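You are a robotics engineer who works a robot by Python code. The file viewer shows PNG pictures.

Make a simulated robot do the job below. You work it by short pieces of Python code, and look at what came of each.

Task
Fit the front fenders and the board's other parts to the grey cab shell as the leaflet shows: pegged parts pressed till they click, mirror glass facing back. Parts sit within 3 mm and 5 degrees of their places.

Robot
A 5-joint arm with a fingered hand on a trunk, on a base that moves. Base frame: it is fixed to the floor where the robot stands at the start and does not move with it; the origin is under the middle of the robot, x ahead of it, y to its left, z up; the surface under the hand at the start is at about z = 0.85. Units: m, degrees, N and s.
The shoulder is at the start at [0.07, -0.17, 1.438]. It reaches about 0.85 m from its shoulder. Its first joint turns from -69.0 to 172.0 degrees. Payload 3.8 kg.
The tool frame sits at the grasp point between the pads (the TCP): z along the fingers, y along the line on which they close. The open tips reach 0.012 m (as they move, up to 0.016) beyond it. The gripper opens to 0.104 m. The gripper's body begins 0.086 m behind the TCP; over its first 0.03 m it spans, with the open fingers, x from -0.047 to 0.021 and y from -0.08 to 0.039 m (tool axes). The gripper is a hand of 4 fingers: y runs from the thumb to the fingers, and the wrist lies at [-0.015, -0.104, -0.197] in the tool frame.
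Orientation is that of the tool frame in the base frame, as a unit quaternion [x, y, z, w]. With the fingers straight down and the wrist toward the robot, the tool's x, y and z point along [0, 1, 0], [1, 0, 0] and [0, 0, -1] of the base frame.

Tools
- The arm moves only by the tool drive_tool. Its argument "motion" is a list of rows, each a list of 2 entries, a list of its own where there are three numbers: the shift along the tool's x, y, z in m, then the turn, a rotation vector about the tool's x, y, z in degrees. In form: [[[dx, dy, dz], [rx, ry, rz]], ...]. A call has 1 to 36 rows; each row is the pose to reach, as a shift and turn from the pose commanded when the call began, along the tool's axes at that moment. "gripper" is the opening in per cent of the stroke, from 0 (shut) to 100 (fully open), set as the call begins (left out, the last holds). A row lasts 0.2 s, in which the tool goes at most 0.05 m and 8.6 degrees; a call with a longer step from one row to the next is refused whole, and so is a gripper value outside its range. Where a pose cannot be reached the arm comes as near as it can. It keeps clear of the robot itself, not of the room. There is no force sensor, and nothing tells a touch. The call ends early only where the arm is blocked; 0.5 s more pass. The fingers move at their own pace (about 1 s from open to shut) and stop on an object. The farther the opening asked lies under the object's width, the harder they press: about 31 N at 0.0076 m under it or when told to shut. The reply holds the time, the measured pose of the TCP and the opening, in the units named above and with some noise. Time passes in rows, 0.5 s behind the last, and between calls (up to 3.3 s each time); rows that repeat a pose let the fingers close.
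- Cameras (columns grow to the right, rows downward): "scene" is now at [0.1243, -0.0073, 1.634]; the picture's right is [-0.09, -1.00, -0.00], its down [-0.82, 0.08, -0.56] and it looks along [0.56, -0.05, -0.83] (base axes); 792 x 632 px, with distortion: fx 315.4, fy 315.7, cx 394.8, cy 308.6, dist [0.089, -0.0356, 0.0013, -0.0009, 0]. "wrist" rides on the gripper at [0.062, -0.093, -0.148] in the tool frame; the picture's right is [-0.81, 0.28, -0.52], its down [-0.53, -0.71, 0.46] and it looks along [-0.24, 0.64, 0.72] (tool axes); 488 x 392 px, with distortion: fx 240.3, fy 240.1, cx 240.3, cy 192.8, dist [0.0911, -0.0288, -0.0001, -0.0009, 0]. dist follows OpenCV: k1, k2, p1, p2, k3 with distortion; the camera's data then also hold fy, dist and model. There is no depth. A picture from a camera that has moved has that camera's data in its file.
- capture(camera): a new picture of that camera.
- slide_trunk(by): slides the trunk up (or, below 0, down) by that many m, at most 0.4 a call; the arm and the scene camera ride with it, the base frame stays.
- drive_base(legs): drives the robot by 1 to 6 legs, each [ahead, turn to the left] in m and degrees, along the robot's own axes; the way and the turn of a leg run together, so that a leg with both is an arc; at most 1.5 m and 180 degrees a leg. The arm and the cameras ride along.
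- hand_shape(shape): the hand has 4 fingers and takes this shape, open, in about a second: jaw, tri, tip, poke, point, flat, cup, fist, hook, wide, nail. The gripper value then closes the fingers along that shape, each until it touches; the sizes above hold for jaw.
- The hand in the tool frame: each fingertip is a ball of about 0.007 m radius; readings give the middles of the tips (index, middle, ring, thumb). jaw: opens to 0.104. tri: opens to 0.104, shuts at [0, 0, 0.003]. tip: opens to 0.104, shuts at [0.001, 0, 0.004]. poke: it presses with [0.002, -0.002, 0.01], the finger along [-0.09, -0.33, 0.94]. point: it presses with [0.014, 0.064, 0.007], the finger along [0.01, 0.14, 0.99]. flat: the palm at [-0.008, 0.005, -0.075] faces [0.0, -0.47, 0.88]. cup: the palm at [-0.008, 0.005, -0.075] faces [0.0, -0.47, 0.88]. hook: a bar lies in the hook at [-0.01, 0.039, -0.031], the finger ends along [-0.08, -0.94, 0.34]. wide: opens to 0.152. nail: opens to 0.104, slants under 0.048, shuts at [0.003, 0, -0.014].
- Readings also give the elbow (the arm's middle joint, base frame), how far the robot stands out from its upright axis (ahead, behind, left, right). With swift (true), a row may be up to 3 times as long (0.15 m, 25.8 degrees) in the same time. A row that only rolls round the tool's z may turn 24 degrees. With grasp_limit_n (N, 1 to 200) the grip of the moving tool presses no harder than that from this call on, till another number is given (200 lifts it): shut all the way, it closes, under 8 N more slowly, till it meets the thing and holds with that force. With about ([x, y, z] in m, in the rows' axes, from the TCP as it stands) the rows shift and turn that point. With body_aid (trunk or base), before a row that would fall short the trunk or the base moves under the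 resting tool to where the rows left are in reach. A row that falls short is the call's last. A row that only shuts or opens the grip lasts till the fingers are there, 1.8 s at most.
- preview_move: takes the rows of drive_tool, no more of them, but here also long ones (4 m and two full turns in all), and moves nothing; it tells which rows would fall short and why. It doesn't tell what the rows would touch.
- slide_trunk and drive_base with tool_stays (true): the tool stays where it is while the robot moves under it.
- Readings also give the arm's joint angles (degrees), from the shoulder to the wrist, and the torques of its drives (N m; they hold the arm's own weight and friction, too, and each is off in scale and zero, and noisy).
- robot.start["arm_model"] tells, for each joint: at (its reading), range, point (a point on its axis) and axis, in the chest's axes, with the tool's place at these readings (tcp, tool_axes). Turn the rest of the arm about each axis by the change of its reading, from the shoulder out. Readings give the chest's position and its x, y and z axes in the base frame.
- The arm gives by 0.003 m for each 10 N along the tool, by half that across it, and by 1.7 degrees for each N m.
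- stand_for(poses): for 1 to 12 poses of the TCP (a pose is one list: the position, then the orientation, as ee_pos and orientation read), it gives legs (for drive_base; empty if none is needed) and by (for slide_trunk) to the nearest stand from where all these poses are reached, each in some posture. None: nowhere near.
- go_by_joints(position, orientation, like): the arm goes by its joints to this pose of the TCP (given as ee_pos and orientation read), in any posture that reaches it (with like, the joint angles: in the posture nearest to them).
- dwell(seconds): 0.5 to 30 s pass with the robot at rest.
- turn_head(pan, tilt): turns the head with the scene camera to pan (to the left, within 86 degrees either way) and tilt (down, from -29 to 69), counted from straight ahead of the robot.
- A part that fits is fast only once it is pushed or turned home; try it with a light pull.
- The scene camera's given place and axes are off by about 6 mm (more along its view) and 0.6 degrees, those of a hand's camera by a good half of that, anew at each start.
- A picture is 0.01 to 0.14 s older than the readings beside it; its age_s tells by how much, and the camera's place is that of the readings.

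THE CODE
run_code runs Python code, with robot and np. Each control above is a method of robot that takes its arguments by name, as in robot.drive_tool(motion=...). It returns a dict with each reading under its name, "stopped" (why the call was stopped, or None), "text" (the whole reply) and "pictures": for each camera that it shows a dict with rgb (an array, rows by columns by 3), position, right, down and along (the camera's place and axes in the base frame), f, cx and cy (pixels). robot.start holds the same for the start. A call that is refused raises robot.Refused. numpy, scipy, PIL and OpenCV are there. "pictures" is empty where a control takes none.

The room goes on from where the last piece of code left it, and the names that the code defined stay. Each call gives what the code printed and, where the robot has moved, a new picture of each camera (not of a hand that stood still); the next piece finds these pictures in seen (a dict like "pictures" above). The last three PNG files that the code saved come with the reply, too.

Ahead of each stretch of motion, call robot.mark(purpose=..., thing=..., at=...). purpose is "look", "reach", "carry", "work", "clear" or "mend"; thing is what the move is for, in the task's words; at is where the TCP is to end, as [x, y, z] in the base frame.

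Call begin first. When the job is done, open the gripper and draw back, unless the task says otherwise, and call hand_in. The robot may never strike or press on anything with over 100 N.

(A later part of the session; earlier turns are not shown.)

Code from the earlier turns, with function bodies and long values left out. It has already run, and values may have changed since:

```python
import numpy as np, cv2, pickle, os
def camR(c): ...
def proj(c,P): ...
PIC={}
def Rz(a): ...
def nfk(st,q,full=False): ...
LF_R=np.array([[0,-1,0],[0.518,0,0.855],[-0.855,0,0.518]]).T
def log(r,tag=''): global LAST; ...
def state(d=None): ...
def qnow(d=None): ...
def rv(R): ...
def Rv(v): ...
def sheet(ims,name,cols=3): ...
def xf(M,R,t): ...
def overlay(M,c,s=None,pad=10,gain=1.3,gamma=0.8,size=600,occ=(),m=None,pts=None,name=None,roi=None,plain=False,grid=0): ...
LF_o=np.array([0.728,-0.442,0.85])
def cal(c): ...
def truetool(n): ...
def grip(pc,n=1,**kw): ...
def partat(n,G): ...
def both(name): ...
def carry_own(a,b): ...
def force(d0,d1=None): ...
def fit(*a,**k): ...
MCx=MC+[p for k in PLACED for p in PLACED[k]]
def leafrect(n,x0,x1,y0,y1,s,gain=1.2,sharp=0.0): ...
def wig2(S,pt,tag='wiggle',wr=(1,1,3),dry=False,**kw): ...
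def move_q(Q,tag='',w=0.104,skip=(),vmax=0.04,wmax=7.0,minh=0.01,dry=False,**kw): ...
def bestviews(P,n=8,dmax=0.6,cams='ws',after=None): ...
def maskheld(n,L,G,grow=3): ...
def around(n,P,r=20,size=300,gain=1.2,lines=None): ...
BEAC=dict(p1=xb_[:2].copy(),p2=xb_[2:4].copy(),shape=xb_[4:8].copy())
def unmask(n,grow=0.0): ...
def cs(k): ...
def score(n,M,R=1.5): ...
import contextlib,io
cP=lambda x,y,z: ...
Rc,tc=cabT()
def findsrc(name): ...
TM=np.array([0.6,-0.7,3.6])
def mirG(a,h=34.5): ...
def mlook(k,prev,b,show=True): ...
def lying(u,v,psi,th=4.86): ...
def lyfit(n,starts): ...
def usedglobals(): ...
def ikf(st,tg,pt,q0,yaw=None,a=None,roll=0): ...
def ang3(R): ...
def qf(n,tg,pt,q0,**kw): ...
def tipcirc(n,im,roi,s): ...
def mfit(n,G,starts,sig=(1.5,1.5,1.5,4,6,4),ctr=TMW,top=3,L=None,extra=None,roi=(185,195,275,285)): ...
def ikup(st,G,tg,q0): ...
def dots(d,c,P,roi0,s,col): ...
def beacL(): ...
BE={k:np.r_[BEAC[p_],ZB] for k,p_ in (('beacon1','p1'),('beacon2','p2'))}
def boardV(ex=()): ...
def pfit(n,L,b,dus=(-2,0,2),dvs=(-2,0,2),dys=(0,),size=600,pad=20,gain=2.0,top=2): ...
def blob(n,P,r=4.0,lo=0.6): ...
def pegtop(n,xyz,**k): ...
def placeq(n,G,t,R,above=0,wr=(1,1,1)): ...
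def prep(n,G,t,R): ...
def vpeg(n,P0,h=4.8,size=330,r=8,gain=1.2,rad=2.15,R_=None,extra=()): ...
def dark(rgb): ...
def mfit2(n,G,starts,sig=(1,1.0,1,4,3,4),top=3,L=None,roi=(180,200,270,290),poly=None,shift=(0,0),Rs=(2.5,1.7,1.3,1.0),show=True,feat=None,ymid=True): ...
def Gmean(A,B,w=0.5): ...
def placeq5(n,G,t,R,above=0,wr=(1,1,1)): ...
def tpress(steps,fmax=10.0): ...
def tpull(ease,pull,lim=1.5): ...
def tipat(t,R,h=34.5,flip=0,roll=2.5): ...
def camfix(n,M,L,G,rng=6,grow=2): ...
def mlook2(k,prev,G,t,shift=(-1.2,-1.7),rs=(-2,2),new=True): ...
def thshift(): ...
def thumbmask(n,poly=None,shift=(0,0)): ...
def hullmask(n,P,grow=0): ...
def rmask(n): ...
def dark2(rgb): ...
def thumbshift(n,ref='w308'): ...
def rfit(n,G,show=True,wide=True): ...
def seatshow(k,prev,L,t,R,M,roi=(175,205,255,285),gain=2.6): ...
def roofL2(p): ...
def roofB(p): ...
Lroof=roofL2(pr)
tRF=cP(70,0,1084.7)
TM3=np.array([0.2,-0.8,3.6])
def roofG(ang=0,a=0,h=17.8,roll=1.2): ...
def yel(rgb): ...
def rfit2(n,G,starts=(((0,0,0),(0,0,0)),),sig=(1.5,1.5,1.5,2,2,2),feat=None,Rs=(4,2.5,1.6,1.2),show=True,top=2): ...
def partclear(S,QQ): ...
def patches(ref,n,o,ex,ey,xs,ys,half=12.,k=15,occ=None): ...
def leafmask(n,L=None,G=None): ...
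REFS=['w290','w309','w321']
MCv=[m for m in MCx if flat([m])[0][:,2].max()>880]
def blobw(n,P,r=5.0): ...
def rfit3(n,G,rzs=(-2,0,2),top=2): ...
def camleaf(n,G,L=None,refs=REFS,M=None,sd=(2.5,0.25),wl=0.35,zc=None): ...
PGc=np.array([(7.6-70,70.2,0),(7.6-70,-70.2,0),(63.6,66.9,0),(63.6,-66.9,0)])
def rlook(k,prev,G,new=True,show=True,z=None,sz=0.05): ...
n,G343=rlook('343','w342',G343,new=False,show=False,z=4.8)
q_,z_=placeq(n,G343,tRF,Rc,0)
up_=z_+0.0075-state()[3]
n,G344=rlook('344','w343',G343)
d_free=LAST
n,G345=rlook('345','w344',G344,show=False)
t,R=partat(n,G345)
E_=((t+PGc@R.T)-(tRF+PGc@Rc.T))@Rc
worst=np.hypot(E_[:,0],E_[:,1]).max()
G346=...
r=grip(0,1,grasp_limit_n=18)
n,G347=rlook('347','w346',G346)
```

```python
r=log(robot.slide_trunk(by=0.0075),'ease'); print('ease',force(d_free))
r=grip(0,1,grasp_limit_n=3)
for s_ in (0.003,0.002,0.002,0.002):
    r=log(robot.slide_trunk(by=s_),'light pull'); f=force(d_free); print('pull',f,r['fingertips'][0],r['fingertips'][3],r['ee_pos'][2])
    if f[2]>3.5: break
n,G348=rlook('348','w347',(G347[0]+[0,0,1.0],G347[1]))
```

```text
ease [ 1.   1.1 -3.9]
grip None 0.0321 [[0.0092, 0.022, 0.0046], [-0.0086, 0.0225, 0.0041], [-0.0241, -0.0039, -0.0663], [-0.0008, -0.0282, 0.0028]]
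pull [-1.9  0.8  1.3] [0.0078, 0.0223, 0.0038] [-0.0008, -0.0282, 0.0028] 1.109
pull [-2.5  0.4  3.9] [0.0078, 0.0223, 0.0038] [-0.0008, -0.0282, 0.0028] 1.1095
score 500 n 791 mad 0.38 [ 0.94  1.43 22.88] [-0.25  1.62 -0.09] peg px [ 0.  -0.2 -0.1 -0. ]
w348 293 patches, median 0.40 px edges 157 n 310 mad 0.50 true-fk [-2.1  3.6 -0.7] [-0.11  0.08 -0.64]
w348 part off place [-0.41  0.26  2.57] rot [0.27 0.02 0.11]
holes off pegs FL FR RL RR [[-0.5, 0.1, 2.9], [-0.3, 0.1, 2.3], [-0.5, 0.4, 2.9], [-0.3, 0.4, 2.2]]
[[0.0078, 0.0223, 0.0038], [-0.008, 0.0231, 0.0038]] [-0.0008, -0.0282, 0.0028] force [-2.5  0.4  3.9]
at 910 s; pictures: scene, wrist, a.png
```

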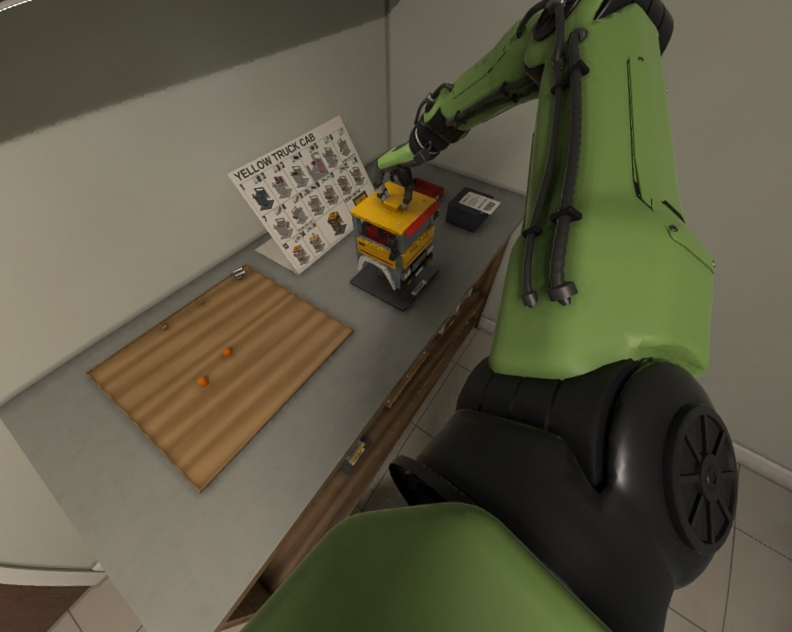

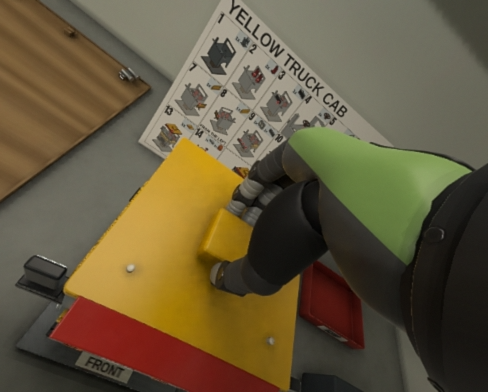

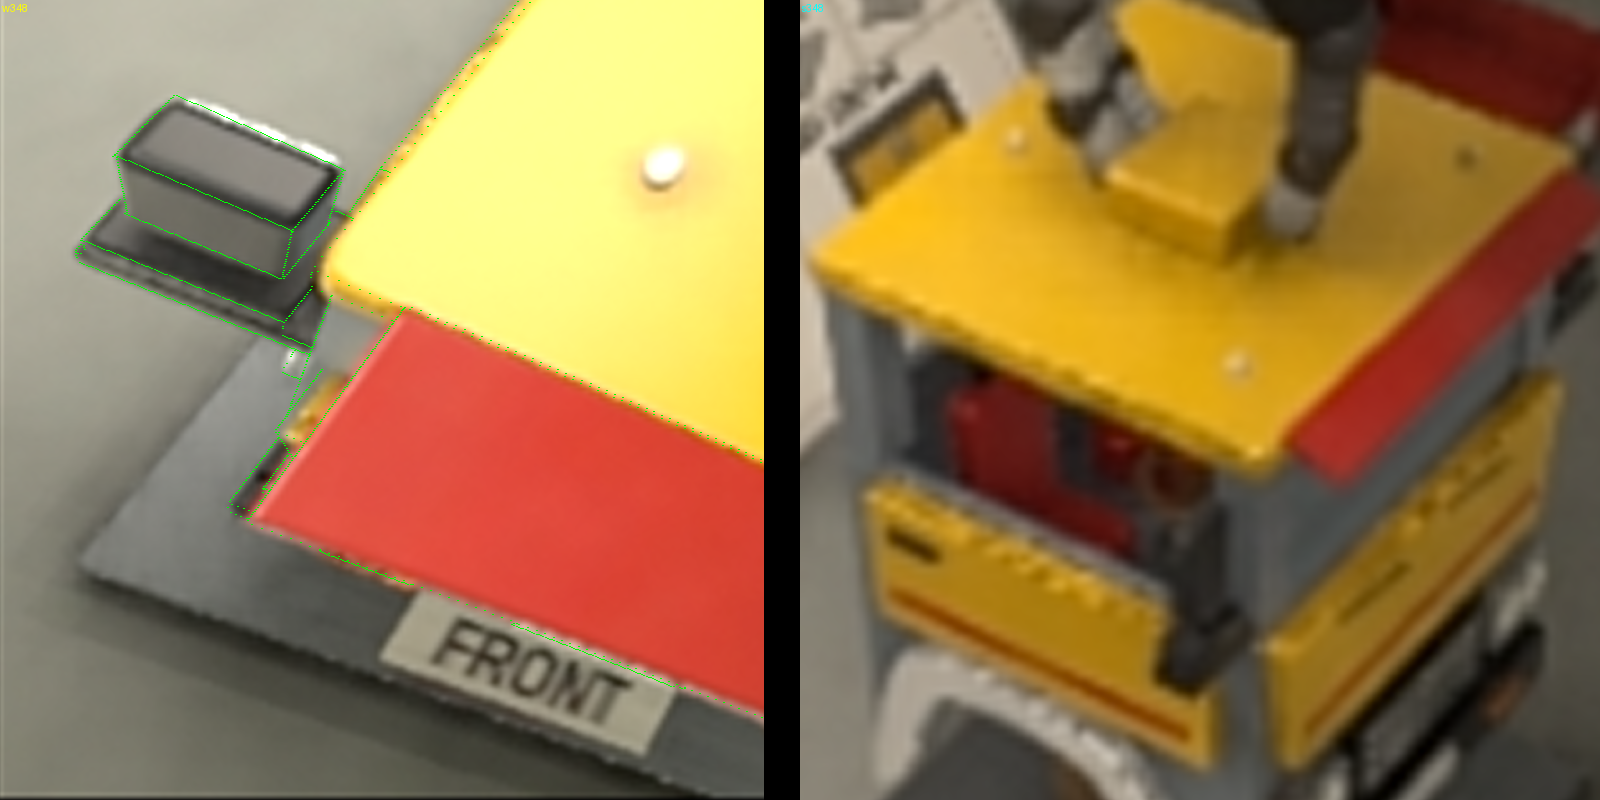

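```python
def sfit6(s,t,R,L=None,others=None):
    L=Lroof if L is None else L; others=MCx if others is None else others
    PIC[s]['own']=np.zeros(6); out=[]
    for z0 in (0,3):
        PIC[s]['own']=np.zeros(6)
        with contextlib.redirect_stdout(io.StringIO()):
            fit(lambda p:others+xf(L,R,t+[0,0,z0]),{},{},[s],Rs=(4,2.5,1.5),own=np.array([4.]*3+[0.4]*3)); PIC[s]['own']=fit.own[0].copy()
            p=fit(lambda p:others+xf(L,Rv([p['rx'],p['ry'],0])@R,t+Rc@np.array([p['x'],p['y'],p['z']])),dict(x=0.,y=0.,z=float(z0),rx=0.,ry=0.),dict(x=0.3,y=0.3,z=4,rx=1,ry=1),[s],Rs=(1.8,1.3,1.0),own=np.array([2.]*3+[0.2]*3))
        PIC[s]['own']=PIC[s]['own']+fit.own[0]; out.append({k:round(float(v),2) for k,v in p.items()})
    print(s,out)
for k,G_ in (('343',G343),('344',G344),('346',G346),('347',G347),('348',G348)):
    t,R=partat('w'+k,G_); t=t.copy(); t[2]=1084.7; sfit6('s'+k,t,Rz(rv(R)[2]))
ims=[around('s'+k,cP(5,75,1087),r=14,size=450,gain=1.5) for k in ('343','346','347','348')]+[around('s'+k,cP(133,75,1087),r=14,size=450,gain=1.5) for k in ('343','346','347','348')]
sheet(ims,'/workdir/a.png',4)
```

```text
s343 [{'x': -0.1, 'y': -0.08, 'z': 4.85, 'rx': -0.15, 'ry': 0.8}, {'x': 0.14, 'y': 0.15, 'z': 4.99, 'rx': -0.37, 'ry': -0.06}]
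s344 [{'x': 0.2, 'y': 0.16, 'z': 5.25, 'rx': -0.22, 'ry': 0.4}, {'x': 0.19, 'y': 0.17, 'z': 4.97, 'rx': -0.37, 'ry': 0.29}]
s346 [{'x': 0.21, 'y': 0.2, 'z': 0.41, 'rx': -0.25, 'ry': 0.06}, {'x': 0.21, 'y': 0.22, 'z': 0.95, 'rx': -0.02, 'ry': 0.24}]
s347 [{'x': 0.37, 'y': 0.29, 'z': 1.24, 'rx': -0.11, 'ry': -0.12}, {'x': 0.35, 'y': 0.29, 'z': 1.71, 'rx': 0.11, 'ry': 0.02}]
s348 [{'x': 0.25, 'y': 0.21, 'z': 0.48, 'rx': -0.24, 'ry': 0.06}, {'x': 0.23, 'y': 0.22, 'z': 0.96, 'rx': -0.03, 'ry': 0.23}]
at 910 s; pictures: a.png
```

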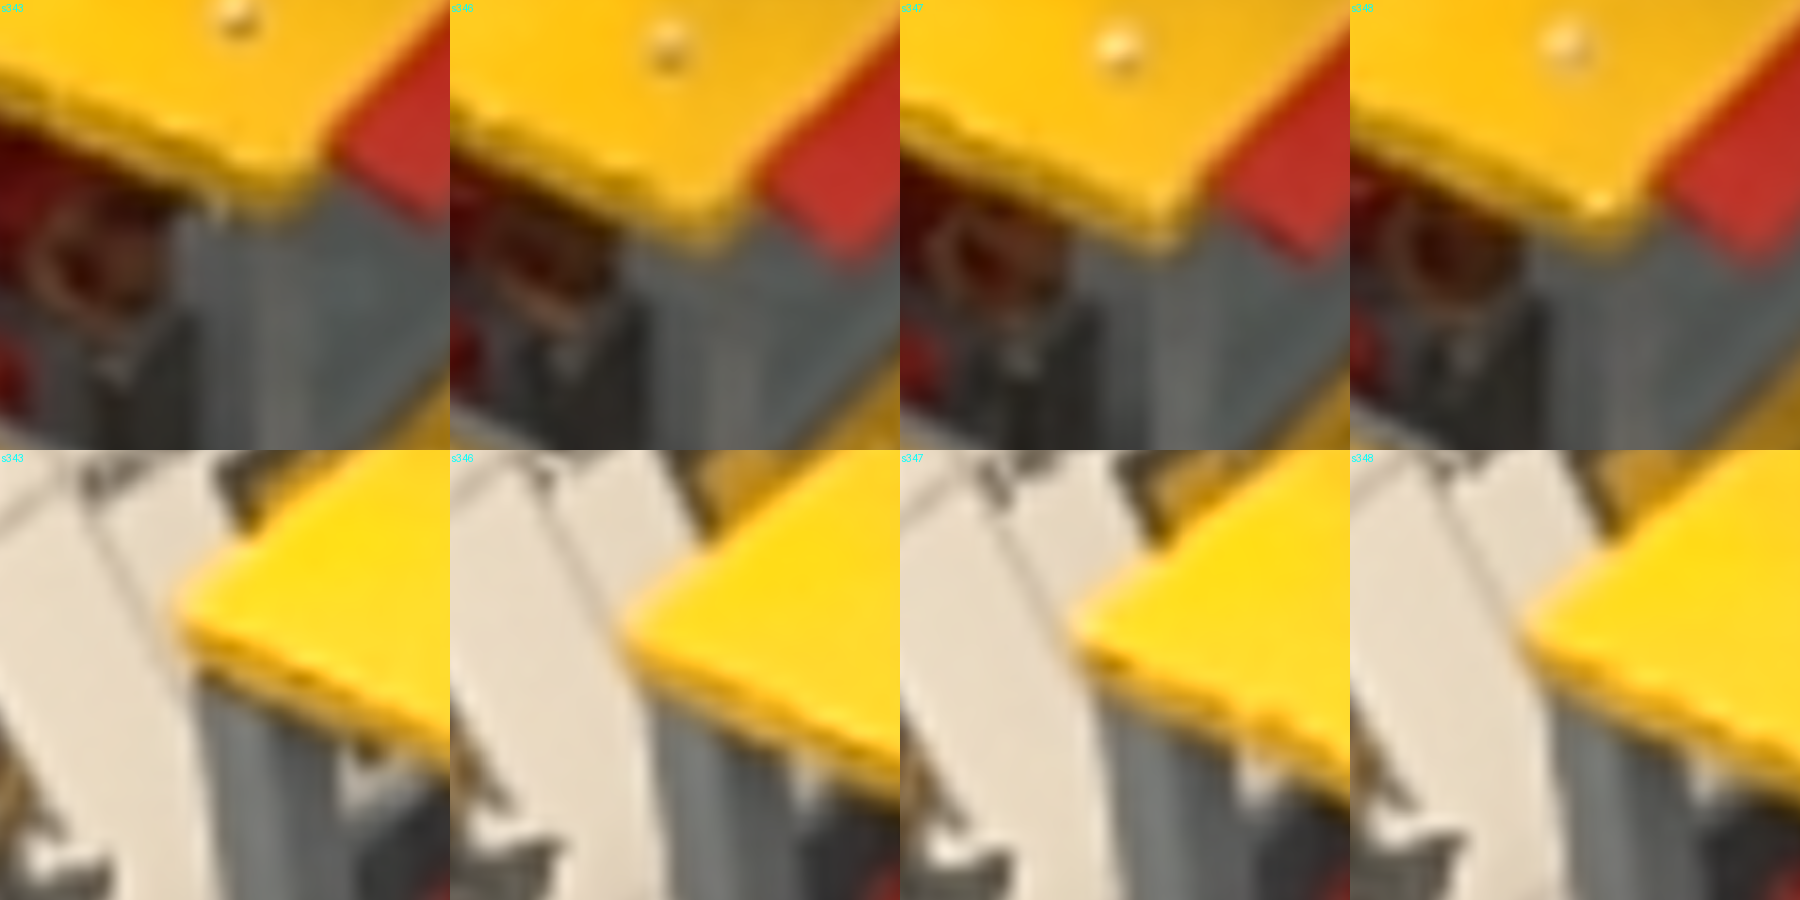

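```python
print(state(),qnow())
n_=max(k for k in range(1,1100) if cs(k)); print(n_)
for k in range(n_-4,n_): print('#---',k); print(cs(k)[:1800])
```

```text
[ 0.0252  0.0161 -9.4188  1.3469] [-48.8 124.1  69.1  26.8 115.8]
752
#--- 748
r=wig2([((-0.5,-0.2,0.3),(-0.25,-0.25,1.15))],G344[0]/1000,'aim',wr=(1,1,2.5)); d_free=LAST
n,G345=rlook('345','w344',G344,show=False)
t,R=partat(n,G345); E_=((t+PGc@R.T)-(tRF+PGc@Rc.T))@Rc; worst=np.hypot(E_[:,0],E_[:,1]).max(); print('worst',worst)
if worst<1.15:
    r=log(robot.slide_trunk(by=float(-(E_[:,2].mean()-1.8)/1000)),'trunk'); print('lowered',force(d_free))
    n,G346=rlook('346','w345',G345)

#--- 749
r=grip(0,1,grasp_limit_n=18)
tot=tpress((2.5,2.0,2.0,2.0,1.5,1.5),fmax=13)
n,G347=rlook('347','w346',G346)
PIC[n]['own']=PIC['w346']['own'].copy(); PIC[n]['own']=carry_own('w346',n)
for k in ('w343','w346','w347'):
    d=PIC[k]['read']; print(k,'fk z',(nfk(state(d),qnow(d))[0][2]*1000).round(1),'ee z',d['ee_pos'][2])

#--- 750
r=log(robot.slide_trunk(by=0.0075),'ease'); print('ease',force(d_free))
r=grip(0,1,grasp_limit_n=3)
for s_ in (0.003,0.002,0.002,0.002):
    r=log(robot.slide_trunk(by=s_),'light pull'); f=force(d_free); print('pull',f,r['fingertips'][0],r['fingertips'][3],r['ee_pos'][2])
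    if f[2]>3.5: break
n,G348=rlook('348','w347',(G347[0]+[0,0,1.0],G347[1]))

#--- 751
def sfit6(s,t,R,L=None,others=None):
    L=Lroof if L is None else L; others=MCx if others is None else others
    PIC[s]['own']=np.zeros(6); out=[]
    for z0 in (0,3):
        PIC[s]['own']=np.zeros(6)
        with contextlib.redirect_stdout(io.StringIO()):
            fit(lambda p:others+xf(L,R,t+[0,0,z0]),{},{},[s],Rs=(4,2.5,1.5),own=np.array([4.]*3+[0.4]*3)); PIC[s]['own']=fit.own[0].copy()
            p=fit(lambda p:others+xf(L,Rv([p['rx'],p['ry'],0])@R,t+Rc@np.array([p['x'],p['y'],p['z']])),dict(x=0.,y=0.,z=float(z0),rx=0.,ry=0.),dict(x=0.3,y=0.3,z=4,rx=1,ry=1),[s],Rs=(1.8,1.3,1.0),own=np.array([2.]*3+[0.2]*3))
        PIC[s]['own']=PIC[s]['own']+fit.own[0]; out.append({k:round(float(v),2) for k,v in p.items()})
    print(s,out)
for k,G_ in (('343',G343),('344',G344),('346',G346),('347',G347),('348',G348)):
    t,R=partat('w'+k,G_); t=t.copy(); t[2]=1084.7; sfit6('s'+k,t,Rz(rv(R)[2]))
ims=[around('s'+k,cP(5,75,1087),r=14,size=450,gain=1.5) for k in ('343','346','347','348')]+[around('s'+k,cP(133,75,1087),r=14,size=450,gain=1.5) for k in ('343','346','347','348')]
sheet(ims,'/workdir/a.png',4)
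at 910 s; pictures: none, as the robot has not moved
```

```python
for nm in ('rlook','placeq','prep','wig2','tpress','tpull','grip','move_q','trunk','qf','ikf'):
    print(findsrc(nm)); print()
import PIL.Image as I
I.fromarray(PIC['s348']['rgb']).resize((1584,1264),I.LANCZOS).save('/workdir/a.png')
I.fromarray(PIC['w348']['rgb']).resize((976,784),I.LANCZOS).save('/workdir/b.png')
leafrect('w5',0,450,0,315,3.4)
```

```text
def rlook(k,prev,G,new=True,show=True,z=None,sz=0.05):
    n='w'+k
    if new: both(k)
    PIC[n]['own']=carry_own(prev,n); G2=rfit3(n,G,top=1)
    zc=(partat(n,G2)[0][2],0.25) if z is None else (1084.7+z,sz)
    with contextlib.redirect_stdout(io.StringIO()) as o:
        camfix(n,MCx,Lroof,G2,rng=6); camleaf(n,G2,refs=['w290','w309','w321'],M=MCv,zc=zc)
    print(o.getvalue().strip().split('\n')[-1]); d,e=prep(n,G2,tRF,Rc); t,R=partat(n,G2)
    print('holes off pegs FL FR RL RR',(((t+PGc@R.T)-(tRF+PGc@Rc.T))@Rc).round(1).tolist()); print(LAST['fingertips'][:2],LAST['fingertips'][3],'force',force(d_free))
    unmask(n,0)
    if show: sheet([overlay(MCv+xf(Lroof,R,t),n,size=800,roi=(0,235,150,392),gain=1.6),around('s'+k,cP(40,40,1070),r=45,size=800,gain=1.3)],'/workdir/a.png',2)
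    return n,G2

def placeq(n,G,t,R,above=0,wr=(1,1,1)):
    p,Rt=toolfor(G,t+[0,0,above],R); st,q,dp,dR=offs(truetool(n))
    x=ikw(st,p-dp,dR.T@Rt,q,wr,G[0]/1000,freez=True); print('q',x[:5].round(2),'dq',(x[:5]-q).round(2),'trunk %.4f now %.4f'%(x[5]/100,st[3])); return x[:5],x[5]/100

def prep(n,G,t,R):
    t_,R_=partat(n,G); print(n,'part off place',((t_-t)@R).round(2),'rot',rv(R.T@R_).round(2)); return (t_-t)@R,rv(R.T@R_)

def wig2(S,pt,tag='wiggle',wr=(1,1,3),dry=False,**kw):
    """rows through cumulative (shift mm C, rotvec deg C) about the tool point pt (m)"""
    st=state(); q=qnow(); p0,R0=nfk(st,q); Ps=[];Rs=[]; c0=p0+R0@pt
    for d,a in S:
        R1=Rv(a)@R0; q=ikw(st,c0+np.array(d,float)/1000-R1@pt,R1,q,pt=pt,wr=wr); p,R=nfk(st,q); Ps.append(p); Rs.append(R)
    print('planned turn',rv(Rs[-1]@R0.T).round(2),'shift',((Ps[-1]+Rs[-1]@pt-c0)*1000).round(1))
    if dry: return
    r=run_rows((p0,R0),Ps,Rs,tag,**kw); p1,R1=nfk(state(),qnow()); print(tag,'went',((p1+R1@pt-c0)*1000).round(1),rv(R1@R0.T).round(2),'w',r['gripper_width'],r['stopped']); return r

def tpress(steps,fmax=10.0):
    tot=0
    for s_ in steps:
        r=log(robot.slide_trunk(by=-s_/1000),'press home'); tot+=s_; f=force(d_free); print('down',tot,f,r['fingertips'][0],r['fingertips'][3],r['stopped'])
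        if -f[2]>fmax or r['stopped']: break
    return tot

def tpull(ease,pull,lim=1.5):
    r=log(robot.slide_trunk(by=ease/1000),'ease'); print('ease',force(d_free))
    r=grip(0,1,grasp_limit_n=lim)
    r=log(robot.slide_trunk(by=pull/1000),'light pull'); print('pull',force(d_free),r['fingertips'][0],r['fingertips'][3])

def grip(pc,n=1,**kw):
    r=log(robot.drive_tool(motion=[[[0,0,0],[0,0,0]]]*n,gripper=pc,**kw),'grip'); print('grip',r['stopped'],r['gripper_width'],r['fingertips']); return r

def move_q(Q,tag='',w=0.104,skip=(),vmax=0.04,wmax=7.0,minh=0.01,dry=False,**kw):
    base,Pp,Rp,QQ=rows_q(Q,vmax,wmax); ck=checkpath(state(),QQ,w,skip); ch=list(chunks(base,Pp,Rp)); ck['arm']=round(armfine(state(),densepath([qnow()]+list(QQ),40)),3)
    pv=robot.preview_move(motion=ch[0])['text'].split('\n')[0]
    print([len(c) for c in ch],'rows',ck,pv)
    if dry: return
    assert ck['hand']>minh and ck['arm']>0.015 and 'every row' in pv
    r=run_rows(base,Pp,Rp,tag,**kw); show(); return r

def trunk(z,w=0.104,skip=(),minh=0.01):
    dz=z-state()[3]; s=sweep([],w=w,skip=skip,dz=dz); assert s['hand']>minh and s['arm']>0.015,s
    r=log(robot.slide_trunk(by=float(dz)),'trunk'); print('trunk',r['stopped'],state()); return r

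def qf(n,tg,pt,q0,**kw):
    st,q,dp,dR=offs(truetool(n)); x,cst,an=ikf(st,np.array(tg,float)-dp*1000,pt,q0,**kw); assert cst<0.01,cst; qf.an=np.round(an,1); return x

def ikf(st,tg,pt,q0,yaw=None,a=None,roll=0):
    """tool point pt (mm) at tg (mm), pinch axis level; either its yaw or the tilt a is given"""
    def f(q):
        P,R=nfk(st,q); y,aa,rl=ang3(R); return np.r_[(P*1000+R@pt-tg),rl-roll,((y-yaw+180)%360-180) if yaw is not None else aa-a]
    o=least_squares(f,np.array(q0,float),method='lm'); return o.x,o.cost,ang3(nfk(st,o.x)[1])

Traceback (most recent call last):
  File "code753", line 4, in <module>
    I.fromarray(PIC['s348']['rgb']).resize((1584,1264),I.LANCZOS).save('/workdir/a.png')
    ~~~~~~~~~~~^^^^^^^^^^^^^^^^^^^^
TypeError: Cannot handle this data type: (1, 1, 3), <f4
at 910 s; pictures: none, as the robot has not moved
```

```python
def rgb8(n):
    a=PIC[n]['rgb']; a=a*255 if a.max()<=1.5 else a; return np.clip(a,0,255).astype(np.uint8)
I.fromarray(rgb8('s348')).resize((1584,1264),I.LANCZOS).save('/workdir/a.png')
I.fromarray(rgb8('w348')).resize((976,784),I.LANCZOS).save('/workdir/b.png')
for nm in ('leafrect','around','overlay','fit','bestviews','scan','finec','down','blobw','blob'):
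    print(findsrc(nm)); print()
```

```text
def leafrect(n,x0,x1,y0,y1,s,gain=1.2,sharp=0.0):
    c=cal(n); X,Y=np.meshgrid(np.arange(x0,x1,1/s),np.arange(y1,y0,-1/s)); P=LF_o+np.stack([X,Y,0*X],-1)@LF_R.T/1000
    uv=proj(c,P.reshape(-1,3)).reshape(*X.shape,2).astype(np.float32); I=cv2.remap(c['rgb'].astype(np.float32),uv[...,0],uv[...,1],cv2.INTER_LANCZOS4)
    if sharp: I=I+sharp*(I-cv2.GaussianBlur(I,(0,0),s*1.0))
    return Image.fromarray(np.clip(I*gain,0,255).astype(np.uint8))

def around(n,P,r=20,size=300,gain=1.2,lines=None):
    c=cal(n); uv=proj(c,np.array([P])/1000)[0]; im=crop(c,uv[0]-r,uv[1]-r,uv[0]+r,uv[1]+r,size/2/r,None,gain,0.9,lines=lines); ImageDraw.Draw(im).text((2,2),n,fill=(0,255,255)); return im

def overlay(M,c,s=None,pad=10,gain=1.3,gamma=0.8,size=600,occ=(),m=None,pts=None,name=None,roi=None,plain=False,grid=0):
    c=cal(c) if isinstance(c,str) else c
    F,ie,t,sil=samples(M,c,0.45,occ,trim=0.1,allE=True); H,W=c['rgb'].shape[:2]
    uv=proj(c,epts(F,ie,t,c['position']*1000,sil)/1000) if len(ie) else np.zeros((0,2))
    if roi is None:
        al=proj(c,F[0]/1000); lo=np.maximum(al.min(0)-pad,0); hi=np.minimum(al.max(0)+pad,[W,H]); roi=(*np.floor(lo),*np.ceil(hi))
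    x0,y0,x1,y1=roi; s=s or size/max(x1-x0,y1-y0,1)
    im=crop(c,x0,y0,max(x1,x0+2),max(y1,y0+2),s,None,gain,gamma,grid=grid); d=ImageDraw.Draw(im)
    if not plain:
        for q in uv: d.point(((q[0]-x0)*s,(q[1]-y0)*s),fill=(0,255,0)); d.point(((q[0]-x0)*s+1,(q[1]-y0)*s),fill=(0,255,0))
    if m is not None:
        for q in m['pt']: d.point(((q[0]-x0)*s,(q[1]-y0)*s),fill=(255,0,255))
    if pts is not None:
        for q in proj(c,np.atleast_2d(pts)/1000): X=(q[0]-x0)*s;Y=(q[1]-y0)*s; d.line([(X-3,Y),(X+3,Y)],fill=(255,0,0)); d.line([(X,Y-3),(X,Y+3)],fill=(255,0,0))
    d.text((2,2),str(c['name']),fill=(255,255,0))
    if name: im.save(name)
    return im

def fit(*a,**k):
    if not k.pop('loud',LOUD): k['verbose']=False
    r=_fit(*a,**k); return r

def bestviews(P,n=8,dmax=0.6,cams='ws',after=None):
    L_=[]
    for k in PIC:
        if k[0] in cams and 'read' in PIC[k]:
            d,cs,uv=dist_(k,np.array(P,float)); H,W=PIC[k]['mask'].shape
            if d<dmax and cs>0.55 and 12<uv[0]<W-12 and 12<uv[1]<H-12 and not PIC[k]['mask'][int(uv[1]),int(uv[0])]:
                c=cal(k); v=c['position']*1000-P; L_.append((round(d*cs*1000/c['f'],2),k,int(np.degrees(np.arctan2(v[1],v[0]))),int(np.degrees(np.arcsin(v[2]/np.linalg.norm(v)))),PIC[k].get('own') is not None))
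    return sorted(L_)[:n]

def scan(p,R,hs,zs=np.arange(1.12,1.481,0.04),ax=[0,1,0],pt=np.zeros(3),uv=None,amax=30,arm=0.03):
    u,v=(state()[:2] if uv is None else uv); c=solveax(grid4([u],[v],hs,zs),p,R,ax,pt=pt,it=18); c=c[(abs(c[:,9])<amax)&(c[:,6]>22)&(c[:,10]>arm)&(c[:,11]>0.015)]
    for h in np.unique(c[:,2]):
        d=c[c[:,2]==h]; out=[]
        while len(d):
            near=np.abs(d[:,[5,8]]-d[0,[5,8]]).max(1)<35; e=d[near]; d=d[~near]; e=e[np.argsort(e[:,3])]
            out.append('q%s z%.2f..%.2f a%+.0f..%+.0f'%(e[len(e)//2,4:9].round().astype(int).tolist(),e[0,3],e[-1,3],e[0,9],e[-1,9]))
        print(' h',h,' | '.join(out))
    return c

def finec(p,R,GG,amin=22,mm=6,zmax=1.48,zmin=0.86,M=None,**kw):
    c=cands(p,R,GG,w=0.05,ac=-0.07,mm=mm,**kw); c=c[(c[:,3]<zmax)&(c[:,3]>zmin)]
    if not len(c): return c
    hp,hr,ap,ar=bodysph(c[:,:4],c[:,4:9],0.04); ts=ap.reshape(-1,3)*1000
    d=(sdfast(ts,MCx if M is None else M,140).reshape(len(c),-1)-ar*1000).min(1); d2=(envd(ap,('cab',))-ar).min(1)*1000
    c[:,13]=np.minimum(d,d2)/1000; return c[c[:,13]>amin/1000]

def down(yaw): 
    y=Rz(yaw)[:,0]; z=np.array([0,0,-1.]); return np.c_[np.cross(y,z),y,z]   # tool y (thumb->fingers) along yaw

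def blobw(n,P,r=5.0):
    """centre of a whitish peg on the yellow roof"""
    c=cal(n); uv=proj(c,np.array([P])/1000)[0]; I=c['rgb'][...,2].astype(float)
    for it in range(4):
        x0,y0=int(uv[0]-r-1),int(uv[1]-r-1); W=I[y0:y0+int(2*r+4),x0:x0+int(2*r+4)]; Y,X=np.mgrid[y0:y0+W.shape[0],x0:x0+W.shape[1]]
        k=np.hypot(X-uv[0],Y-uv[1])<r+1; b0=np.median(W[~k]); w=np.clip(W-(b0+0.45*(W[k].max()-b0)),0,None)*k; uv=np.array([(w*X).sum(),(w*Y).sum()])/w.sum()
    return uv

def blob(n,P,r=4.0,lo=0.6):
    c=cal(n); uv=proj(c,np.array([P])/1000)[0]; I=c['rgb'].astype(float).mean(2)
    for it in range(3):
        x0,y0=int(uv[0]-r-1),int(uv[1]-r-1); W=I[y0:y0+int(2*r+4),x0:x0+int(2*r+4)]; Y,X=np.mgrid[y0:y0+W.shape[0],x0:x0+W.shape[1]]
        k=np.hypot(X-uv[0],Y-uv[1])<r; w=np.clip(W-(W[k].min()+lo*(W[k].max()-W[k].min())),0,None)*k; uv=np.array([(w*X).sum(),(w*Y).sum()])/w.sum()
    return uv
at 910 s; pictures: a.png, b.png
```

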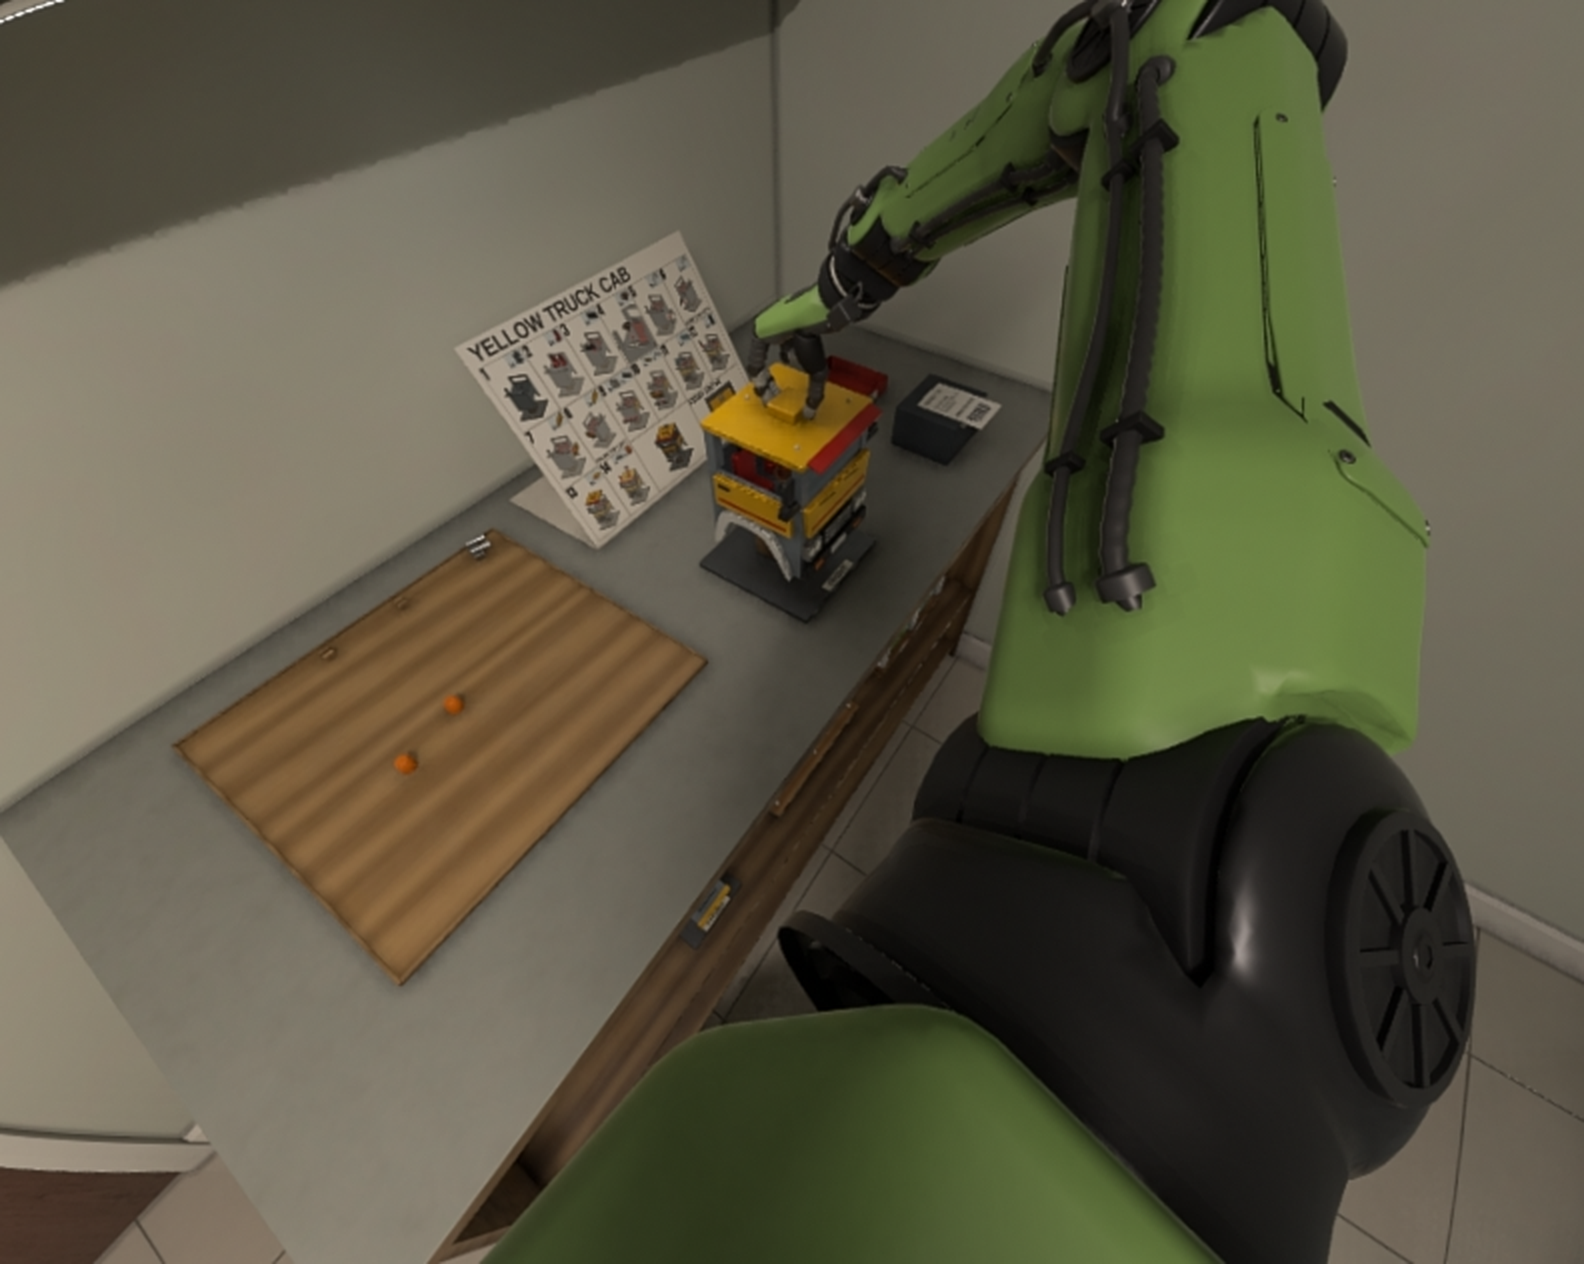

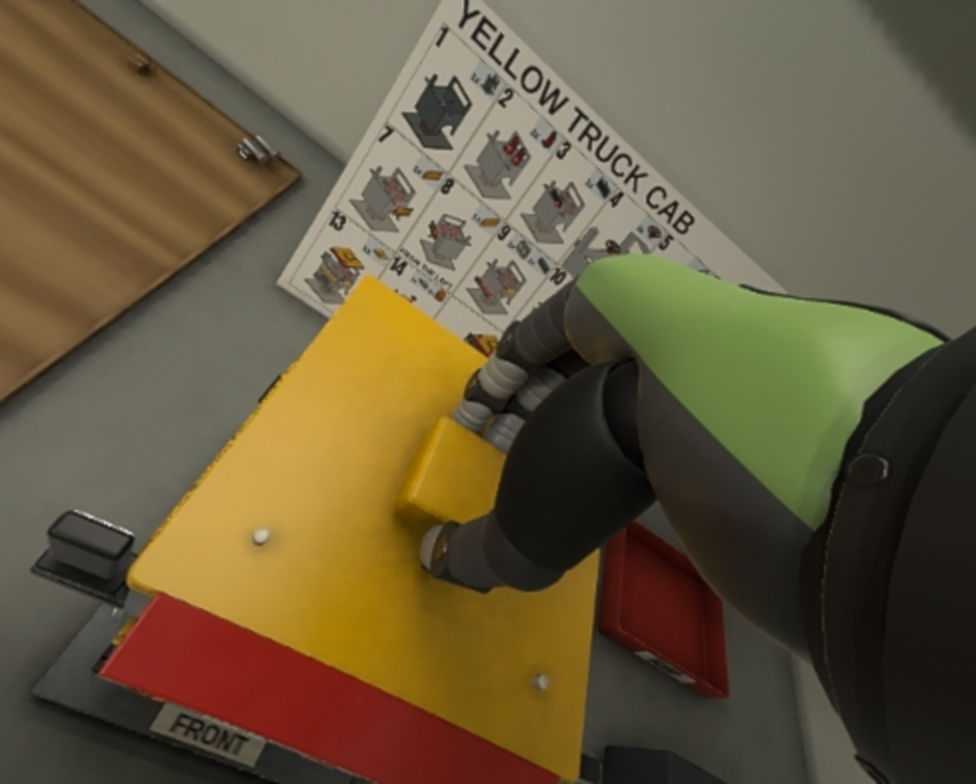

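```python
im=leafrect('w5',0,450,0,110,3.6); im.save('/workdir/a.png')
print(bestviews(np.array([865,-340,865.]),14,1.0))
print(bestviews(np.array([*BE['beacon1'][:2],860.]),10,1.0)); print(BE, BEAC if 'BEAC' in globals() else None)
for nm in ('ang3','solveax','cands','bgrid','grid4','beaconpts','boardX','boardV','setMC','heldsph','room','okpath'):
    print(findsrc(nm)); print()
```

```text
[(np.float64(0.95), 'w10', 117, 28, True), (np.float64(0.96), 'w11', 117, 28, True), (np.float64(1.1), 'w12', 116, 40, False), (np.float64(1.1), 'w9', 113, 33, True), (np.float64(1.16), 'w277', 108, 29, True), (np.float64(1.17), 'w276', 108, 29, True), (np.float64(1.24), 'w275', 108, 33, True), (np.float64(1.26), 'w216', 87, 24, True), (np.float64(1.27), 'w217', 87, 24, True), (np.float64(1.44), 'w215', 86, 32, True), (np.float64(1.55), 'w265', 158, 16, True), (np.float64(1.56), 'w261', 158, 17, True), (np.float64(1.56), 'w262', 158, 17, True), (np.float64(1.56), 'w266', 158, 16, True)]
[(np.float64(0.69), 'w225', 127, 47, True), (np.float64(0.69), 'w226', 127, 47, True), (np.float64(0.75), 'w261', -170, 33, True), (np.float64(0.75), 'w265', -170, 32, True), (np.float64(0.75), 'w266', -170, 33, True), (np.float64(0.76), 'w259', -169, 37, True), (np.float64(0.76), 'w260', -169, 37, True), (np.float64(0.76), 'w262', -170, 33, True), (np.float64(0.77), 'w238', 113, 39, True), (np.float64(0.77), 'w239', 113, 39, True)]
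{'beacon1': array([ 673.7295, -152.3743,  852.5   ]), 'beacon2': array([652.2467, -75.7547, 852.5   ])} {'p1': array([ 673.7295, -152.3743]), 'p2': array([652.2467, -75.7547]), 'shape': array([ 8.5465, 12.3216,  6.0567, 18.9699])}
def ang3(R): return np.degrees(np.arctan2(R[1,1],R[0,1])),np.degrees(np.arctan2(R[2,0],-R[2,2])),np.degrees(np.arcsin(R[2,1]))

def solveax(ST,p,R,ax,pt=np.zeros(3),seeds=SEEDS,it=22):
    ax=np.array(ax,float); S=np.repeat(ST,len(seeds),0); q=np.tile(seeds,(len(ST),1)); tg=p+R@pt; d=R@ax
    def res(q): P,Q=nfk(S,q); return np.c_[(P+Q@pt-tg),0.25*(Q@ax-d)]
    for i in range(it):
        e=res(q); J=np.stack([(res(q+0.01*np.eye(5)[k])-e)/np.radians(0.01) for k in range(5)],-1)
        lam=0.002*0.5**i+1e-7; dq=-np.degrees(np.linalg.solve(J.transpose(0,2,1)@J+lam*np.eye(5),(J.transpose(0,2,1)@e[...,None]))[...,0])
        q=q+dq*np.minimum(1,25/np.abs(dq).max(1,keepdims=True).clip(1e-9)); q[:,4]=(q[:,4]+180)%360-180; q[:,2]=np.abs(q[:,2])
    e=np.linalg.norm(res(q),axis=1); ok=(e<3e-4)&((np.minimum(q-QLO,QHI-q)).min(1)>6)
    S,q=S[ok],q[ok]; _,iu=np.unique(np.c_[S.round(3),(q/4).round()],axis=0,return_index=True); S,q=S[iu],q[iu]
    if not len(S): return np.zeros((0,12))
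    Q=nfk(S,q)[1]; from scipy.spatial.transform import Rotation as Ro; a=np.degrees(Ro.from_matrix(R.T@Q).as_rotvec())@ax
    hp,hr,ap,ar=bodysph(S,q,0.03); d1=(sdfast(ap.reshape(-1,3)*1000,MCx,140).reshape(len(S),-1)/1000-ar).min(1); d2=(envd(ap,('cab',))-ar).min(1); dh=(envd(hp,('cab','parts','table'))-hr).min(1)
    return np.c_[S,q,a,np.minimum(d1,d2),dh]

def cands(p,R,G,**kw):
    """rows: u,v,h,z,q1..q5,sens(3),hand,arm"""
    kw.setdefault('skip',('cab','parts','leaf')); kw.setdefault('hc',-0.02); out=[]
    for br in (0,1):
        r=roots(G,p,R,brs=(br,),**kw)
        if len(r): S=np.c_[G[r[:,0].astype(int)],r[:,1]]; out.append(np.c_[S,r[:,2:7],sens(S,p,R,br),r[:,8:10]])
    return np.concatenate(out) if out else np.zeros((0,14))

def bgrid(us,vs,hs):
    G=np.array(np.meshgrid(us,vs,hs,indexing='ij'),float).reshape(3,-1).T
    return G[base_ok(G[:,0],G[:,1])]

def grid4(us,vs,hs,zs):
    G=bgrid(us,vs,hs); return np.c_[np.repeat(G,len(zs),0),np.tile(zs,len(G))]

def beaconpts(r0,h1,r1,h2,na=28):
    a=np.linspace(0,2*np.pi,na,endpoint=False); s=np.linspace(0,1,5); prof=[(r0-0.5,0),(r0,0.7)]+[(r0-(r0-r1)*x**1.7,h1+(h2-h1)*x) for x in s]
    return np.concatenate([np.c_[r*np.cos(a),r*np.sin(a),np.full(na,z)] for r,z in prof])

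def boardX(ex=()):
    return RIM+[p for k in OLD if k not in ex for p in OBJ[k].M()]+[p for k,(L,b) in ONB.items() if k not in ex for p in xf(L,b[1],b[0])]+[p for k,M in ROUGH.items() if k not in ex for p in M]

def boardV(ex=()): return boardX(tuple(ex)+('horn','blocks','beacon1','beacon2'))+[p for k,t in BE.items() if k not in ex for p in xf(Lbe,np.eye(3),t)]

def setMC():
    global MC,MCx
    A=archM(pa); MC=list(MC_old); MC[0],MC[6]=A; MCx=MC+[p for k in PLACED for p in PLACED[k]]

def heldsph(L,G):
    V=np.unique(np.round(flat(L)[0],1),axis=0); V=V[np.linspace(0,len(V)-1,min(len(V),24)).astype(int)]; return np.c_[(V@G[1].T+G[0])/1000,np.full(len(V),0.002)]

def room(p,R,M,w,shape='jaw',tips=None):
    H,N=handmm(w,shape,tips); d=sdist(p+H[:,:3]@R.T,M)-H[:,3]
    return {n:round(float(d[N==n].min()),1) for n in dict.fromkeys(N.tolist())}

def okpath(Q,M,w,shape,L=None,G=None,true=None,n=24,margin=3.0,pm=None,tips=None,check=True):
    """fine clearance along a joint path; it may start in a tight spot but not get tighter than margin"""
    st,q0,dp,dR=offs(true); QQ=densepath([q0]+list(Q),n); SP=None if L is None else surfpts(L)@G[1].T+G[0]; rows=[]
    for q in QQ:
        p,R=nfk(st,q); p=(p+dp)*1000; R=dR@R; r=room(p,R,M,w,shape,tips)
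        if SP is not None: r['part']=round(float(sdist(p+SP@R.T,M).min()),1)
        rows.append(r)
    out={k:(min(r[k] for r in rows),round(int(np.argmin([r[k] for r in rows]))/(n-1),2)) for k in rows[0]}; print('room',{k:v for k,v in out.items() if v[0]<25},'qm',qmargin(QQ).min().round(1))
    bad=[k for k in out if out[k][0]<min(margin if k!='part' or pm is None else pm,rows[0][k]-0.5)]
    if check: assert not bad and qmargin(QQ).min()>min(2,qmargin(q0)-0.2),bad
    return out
at 910 s; pictures: a.png
```

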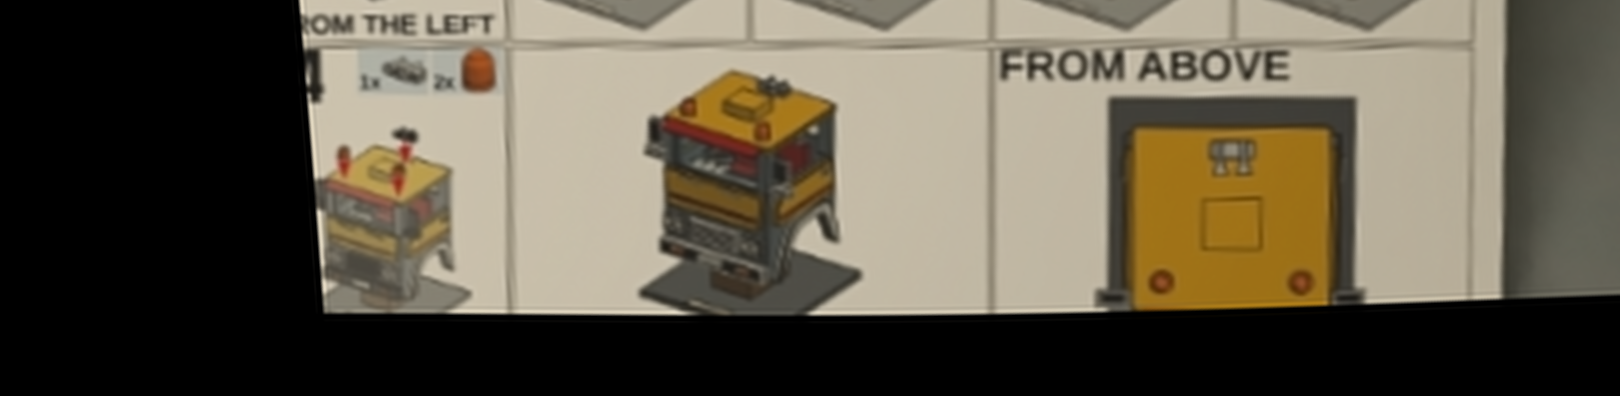

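```python
ks=[k for k in range(640,752) if cs(k) and any(s in cs(k) for s in ('mark(','grip(','trunk(','move_q(','wig2(','hand_shape'))]
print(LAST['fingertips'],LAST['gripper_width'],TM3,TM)
for nm in ('handmm','tipsin','camfix','locbest','carry_own','both','truetool','offs','inhand','partat','Gfrom','toolfor','force'):
    print(findsrc(nm)); print()
```

```text
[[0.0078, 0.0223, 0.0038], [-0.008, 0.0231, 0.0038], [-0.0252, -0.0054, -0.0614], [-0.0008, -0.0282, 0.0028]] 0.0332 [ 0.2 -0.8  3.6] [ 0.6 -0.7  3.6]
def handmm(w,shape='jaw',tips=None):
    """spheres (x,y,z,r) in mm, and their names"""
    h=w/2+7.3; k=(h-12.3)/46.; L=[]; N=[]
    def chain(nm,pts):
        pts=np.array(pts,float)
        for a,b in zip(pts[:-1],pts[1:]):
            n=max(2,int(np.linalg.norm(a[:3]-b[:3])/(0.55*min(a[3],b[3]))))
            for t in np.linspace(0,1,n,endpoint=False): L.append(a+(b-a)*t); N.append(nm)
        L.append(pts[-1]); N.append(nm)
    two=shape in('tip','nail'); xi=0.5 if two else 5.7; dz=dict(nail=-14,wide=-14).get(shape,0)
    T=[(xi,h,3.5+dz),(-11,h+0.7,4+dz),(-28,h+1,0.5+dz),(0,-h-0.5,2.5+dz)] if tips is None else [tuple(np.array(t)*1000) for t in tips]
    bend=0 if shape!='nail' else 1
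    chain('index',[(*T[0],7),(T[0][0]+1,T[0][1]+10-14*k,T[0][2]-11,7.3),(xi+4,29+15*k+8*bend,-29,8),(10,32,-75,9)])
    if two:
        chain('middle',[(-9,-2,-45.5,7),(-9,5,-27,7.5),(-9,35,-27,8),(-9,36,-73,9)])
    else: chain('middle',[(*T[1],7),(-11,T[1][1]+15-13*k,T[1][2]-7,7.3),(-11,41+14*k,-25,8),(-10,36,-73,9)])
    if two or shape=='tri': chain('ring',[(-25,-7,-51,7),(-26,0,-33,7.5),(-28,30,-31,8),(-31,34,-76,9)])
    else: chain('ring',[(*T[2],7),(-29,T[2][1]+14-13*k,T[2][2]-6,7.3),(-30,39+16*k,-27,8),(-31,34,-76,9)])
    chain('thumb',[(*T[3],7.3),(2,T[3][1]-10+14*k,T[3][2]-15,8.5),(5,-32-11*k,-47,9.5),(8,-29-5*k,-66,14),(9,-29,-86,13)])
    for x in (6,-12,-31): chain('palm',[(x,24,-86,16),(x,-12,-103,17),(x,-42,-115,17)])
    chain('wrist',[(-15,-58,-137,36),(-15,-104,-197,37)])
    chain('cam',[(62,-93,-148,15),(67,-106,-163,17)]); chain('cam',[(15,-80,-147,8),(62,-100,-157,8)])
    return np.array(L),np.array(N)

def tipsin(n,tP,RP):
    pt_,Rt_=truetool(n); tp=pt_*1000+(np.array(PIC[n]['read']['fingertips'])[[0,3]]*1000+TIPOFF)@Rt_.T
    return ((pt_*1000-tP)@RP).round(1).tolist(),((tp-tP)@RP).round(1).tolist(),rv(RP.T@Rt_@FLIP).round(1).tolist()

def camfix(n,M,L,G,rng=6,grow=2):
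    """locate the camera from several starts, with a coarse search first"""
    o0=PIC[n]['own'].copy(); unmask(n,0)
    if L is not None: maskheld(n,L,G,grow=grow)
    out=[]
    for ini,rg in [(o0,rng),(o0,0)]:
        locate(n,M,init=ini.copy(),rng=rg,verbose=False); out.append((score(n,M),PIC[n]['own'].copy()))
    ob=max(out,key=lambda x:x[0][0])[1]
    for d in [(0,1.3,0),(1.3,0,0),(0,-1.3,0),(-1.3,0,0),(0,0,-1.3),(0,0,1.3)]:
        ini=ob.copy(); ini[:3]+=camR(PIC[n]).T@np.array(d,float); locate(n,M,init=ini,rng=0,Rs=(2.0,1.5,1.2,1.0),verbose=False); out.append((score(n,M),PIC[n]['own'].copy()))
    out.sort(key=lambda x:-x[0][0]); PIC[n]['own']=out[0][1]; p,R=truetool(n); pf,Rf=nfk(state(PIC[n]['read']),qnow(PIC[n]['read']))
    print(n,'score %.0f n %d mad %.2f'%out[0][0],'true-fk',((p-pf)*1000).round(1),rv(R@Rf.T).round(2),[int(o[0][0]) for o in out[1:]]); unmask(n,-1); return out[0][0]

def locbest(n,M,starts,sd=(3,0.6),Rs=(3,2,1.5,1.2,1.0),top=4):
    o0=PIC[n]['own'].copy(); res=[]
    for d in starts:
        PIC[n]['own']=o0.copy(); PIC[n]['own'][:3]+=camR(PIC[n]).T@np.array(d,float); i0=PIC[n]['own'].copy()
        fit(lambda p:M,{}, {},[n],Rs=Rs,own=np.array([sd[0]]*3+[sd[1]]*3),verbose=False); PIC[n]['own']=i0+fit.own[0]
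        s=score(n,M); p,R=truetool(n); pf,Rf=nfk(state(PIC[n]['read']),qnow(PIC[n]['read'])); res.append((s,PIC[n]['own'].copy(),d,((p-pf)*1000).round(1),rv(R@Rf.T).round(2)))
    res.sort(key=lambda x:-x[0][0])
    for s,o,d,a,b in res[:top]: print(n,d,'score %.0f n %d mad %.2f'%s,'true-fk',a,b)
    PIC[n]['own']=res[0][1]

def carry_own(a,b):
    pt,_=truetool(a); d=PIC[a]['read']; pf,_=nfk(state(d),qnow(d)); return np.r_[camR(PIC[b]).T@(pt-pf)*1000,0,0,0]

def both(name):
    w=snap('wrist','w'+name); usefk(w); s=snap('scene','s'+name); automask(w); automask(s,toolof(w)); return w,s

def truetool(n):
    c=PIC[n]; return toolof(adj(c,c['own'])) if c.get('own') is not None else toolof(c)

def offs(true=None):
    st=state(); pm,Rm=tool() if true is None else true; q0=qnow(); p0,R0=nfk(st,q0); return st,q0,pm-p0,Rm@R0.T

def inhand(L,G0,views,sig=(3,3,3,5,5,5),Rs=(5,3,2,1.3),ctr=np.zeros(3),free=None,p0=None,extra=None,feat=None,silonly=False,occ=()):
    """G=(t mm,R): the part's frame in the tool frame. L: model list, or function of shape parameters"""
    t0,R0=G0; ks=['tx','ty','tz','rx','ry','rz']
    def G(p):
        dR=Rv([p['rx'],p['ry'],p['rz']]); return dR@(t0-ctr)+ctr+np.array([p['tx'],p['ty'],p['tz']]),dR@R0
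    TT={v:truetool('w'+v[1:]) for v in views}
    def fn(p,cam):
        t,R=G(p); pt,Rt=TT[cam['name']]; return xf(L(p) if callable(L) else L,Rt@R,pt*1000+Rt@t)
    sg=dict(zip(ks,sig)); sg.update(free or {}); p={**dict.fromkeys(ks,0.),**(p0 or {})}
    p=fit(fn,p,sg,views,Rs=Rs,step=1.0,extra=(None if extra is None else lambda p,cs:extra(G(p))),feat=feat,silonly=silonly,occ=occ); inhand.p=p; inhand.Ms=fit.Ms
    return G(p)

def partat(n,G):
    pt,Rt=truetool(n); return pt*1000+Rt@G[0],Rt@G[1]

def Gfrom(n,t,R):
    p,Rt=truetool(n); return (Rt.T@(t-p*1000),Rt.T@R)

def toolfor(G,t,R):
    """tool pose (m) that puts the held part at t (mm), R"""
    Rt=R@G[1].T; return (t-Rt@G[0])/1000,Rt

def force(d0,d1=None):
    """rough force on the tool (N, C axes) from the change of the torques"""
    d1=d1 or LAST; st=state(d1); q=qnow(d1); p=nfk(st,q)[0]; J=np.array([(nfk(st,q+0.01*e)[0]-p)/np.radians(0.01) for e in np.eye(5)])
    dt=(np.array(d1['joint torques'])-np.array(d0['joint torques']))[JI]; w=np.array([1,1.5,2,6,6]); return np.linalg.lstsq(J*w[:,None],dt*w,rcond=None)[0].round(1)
at 910 s; pictures: none, as the robot has not moved
```

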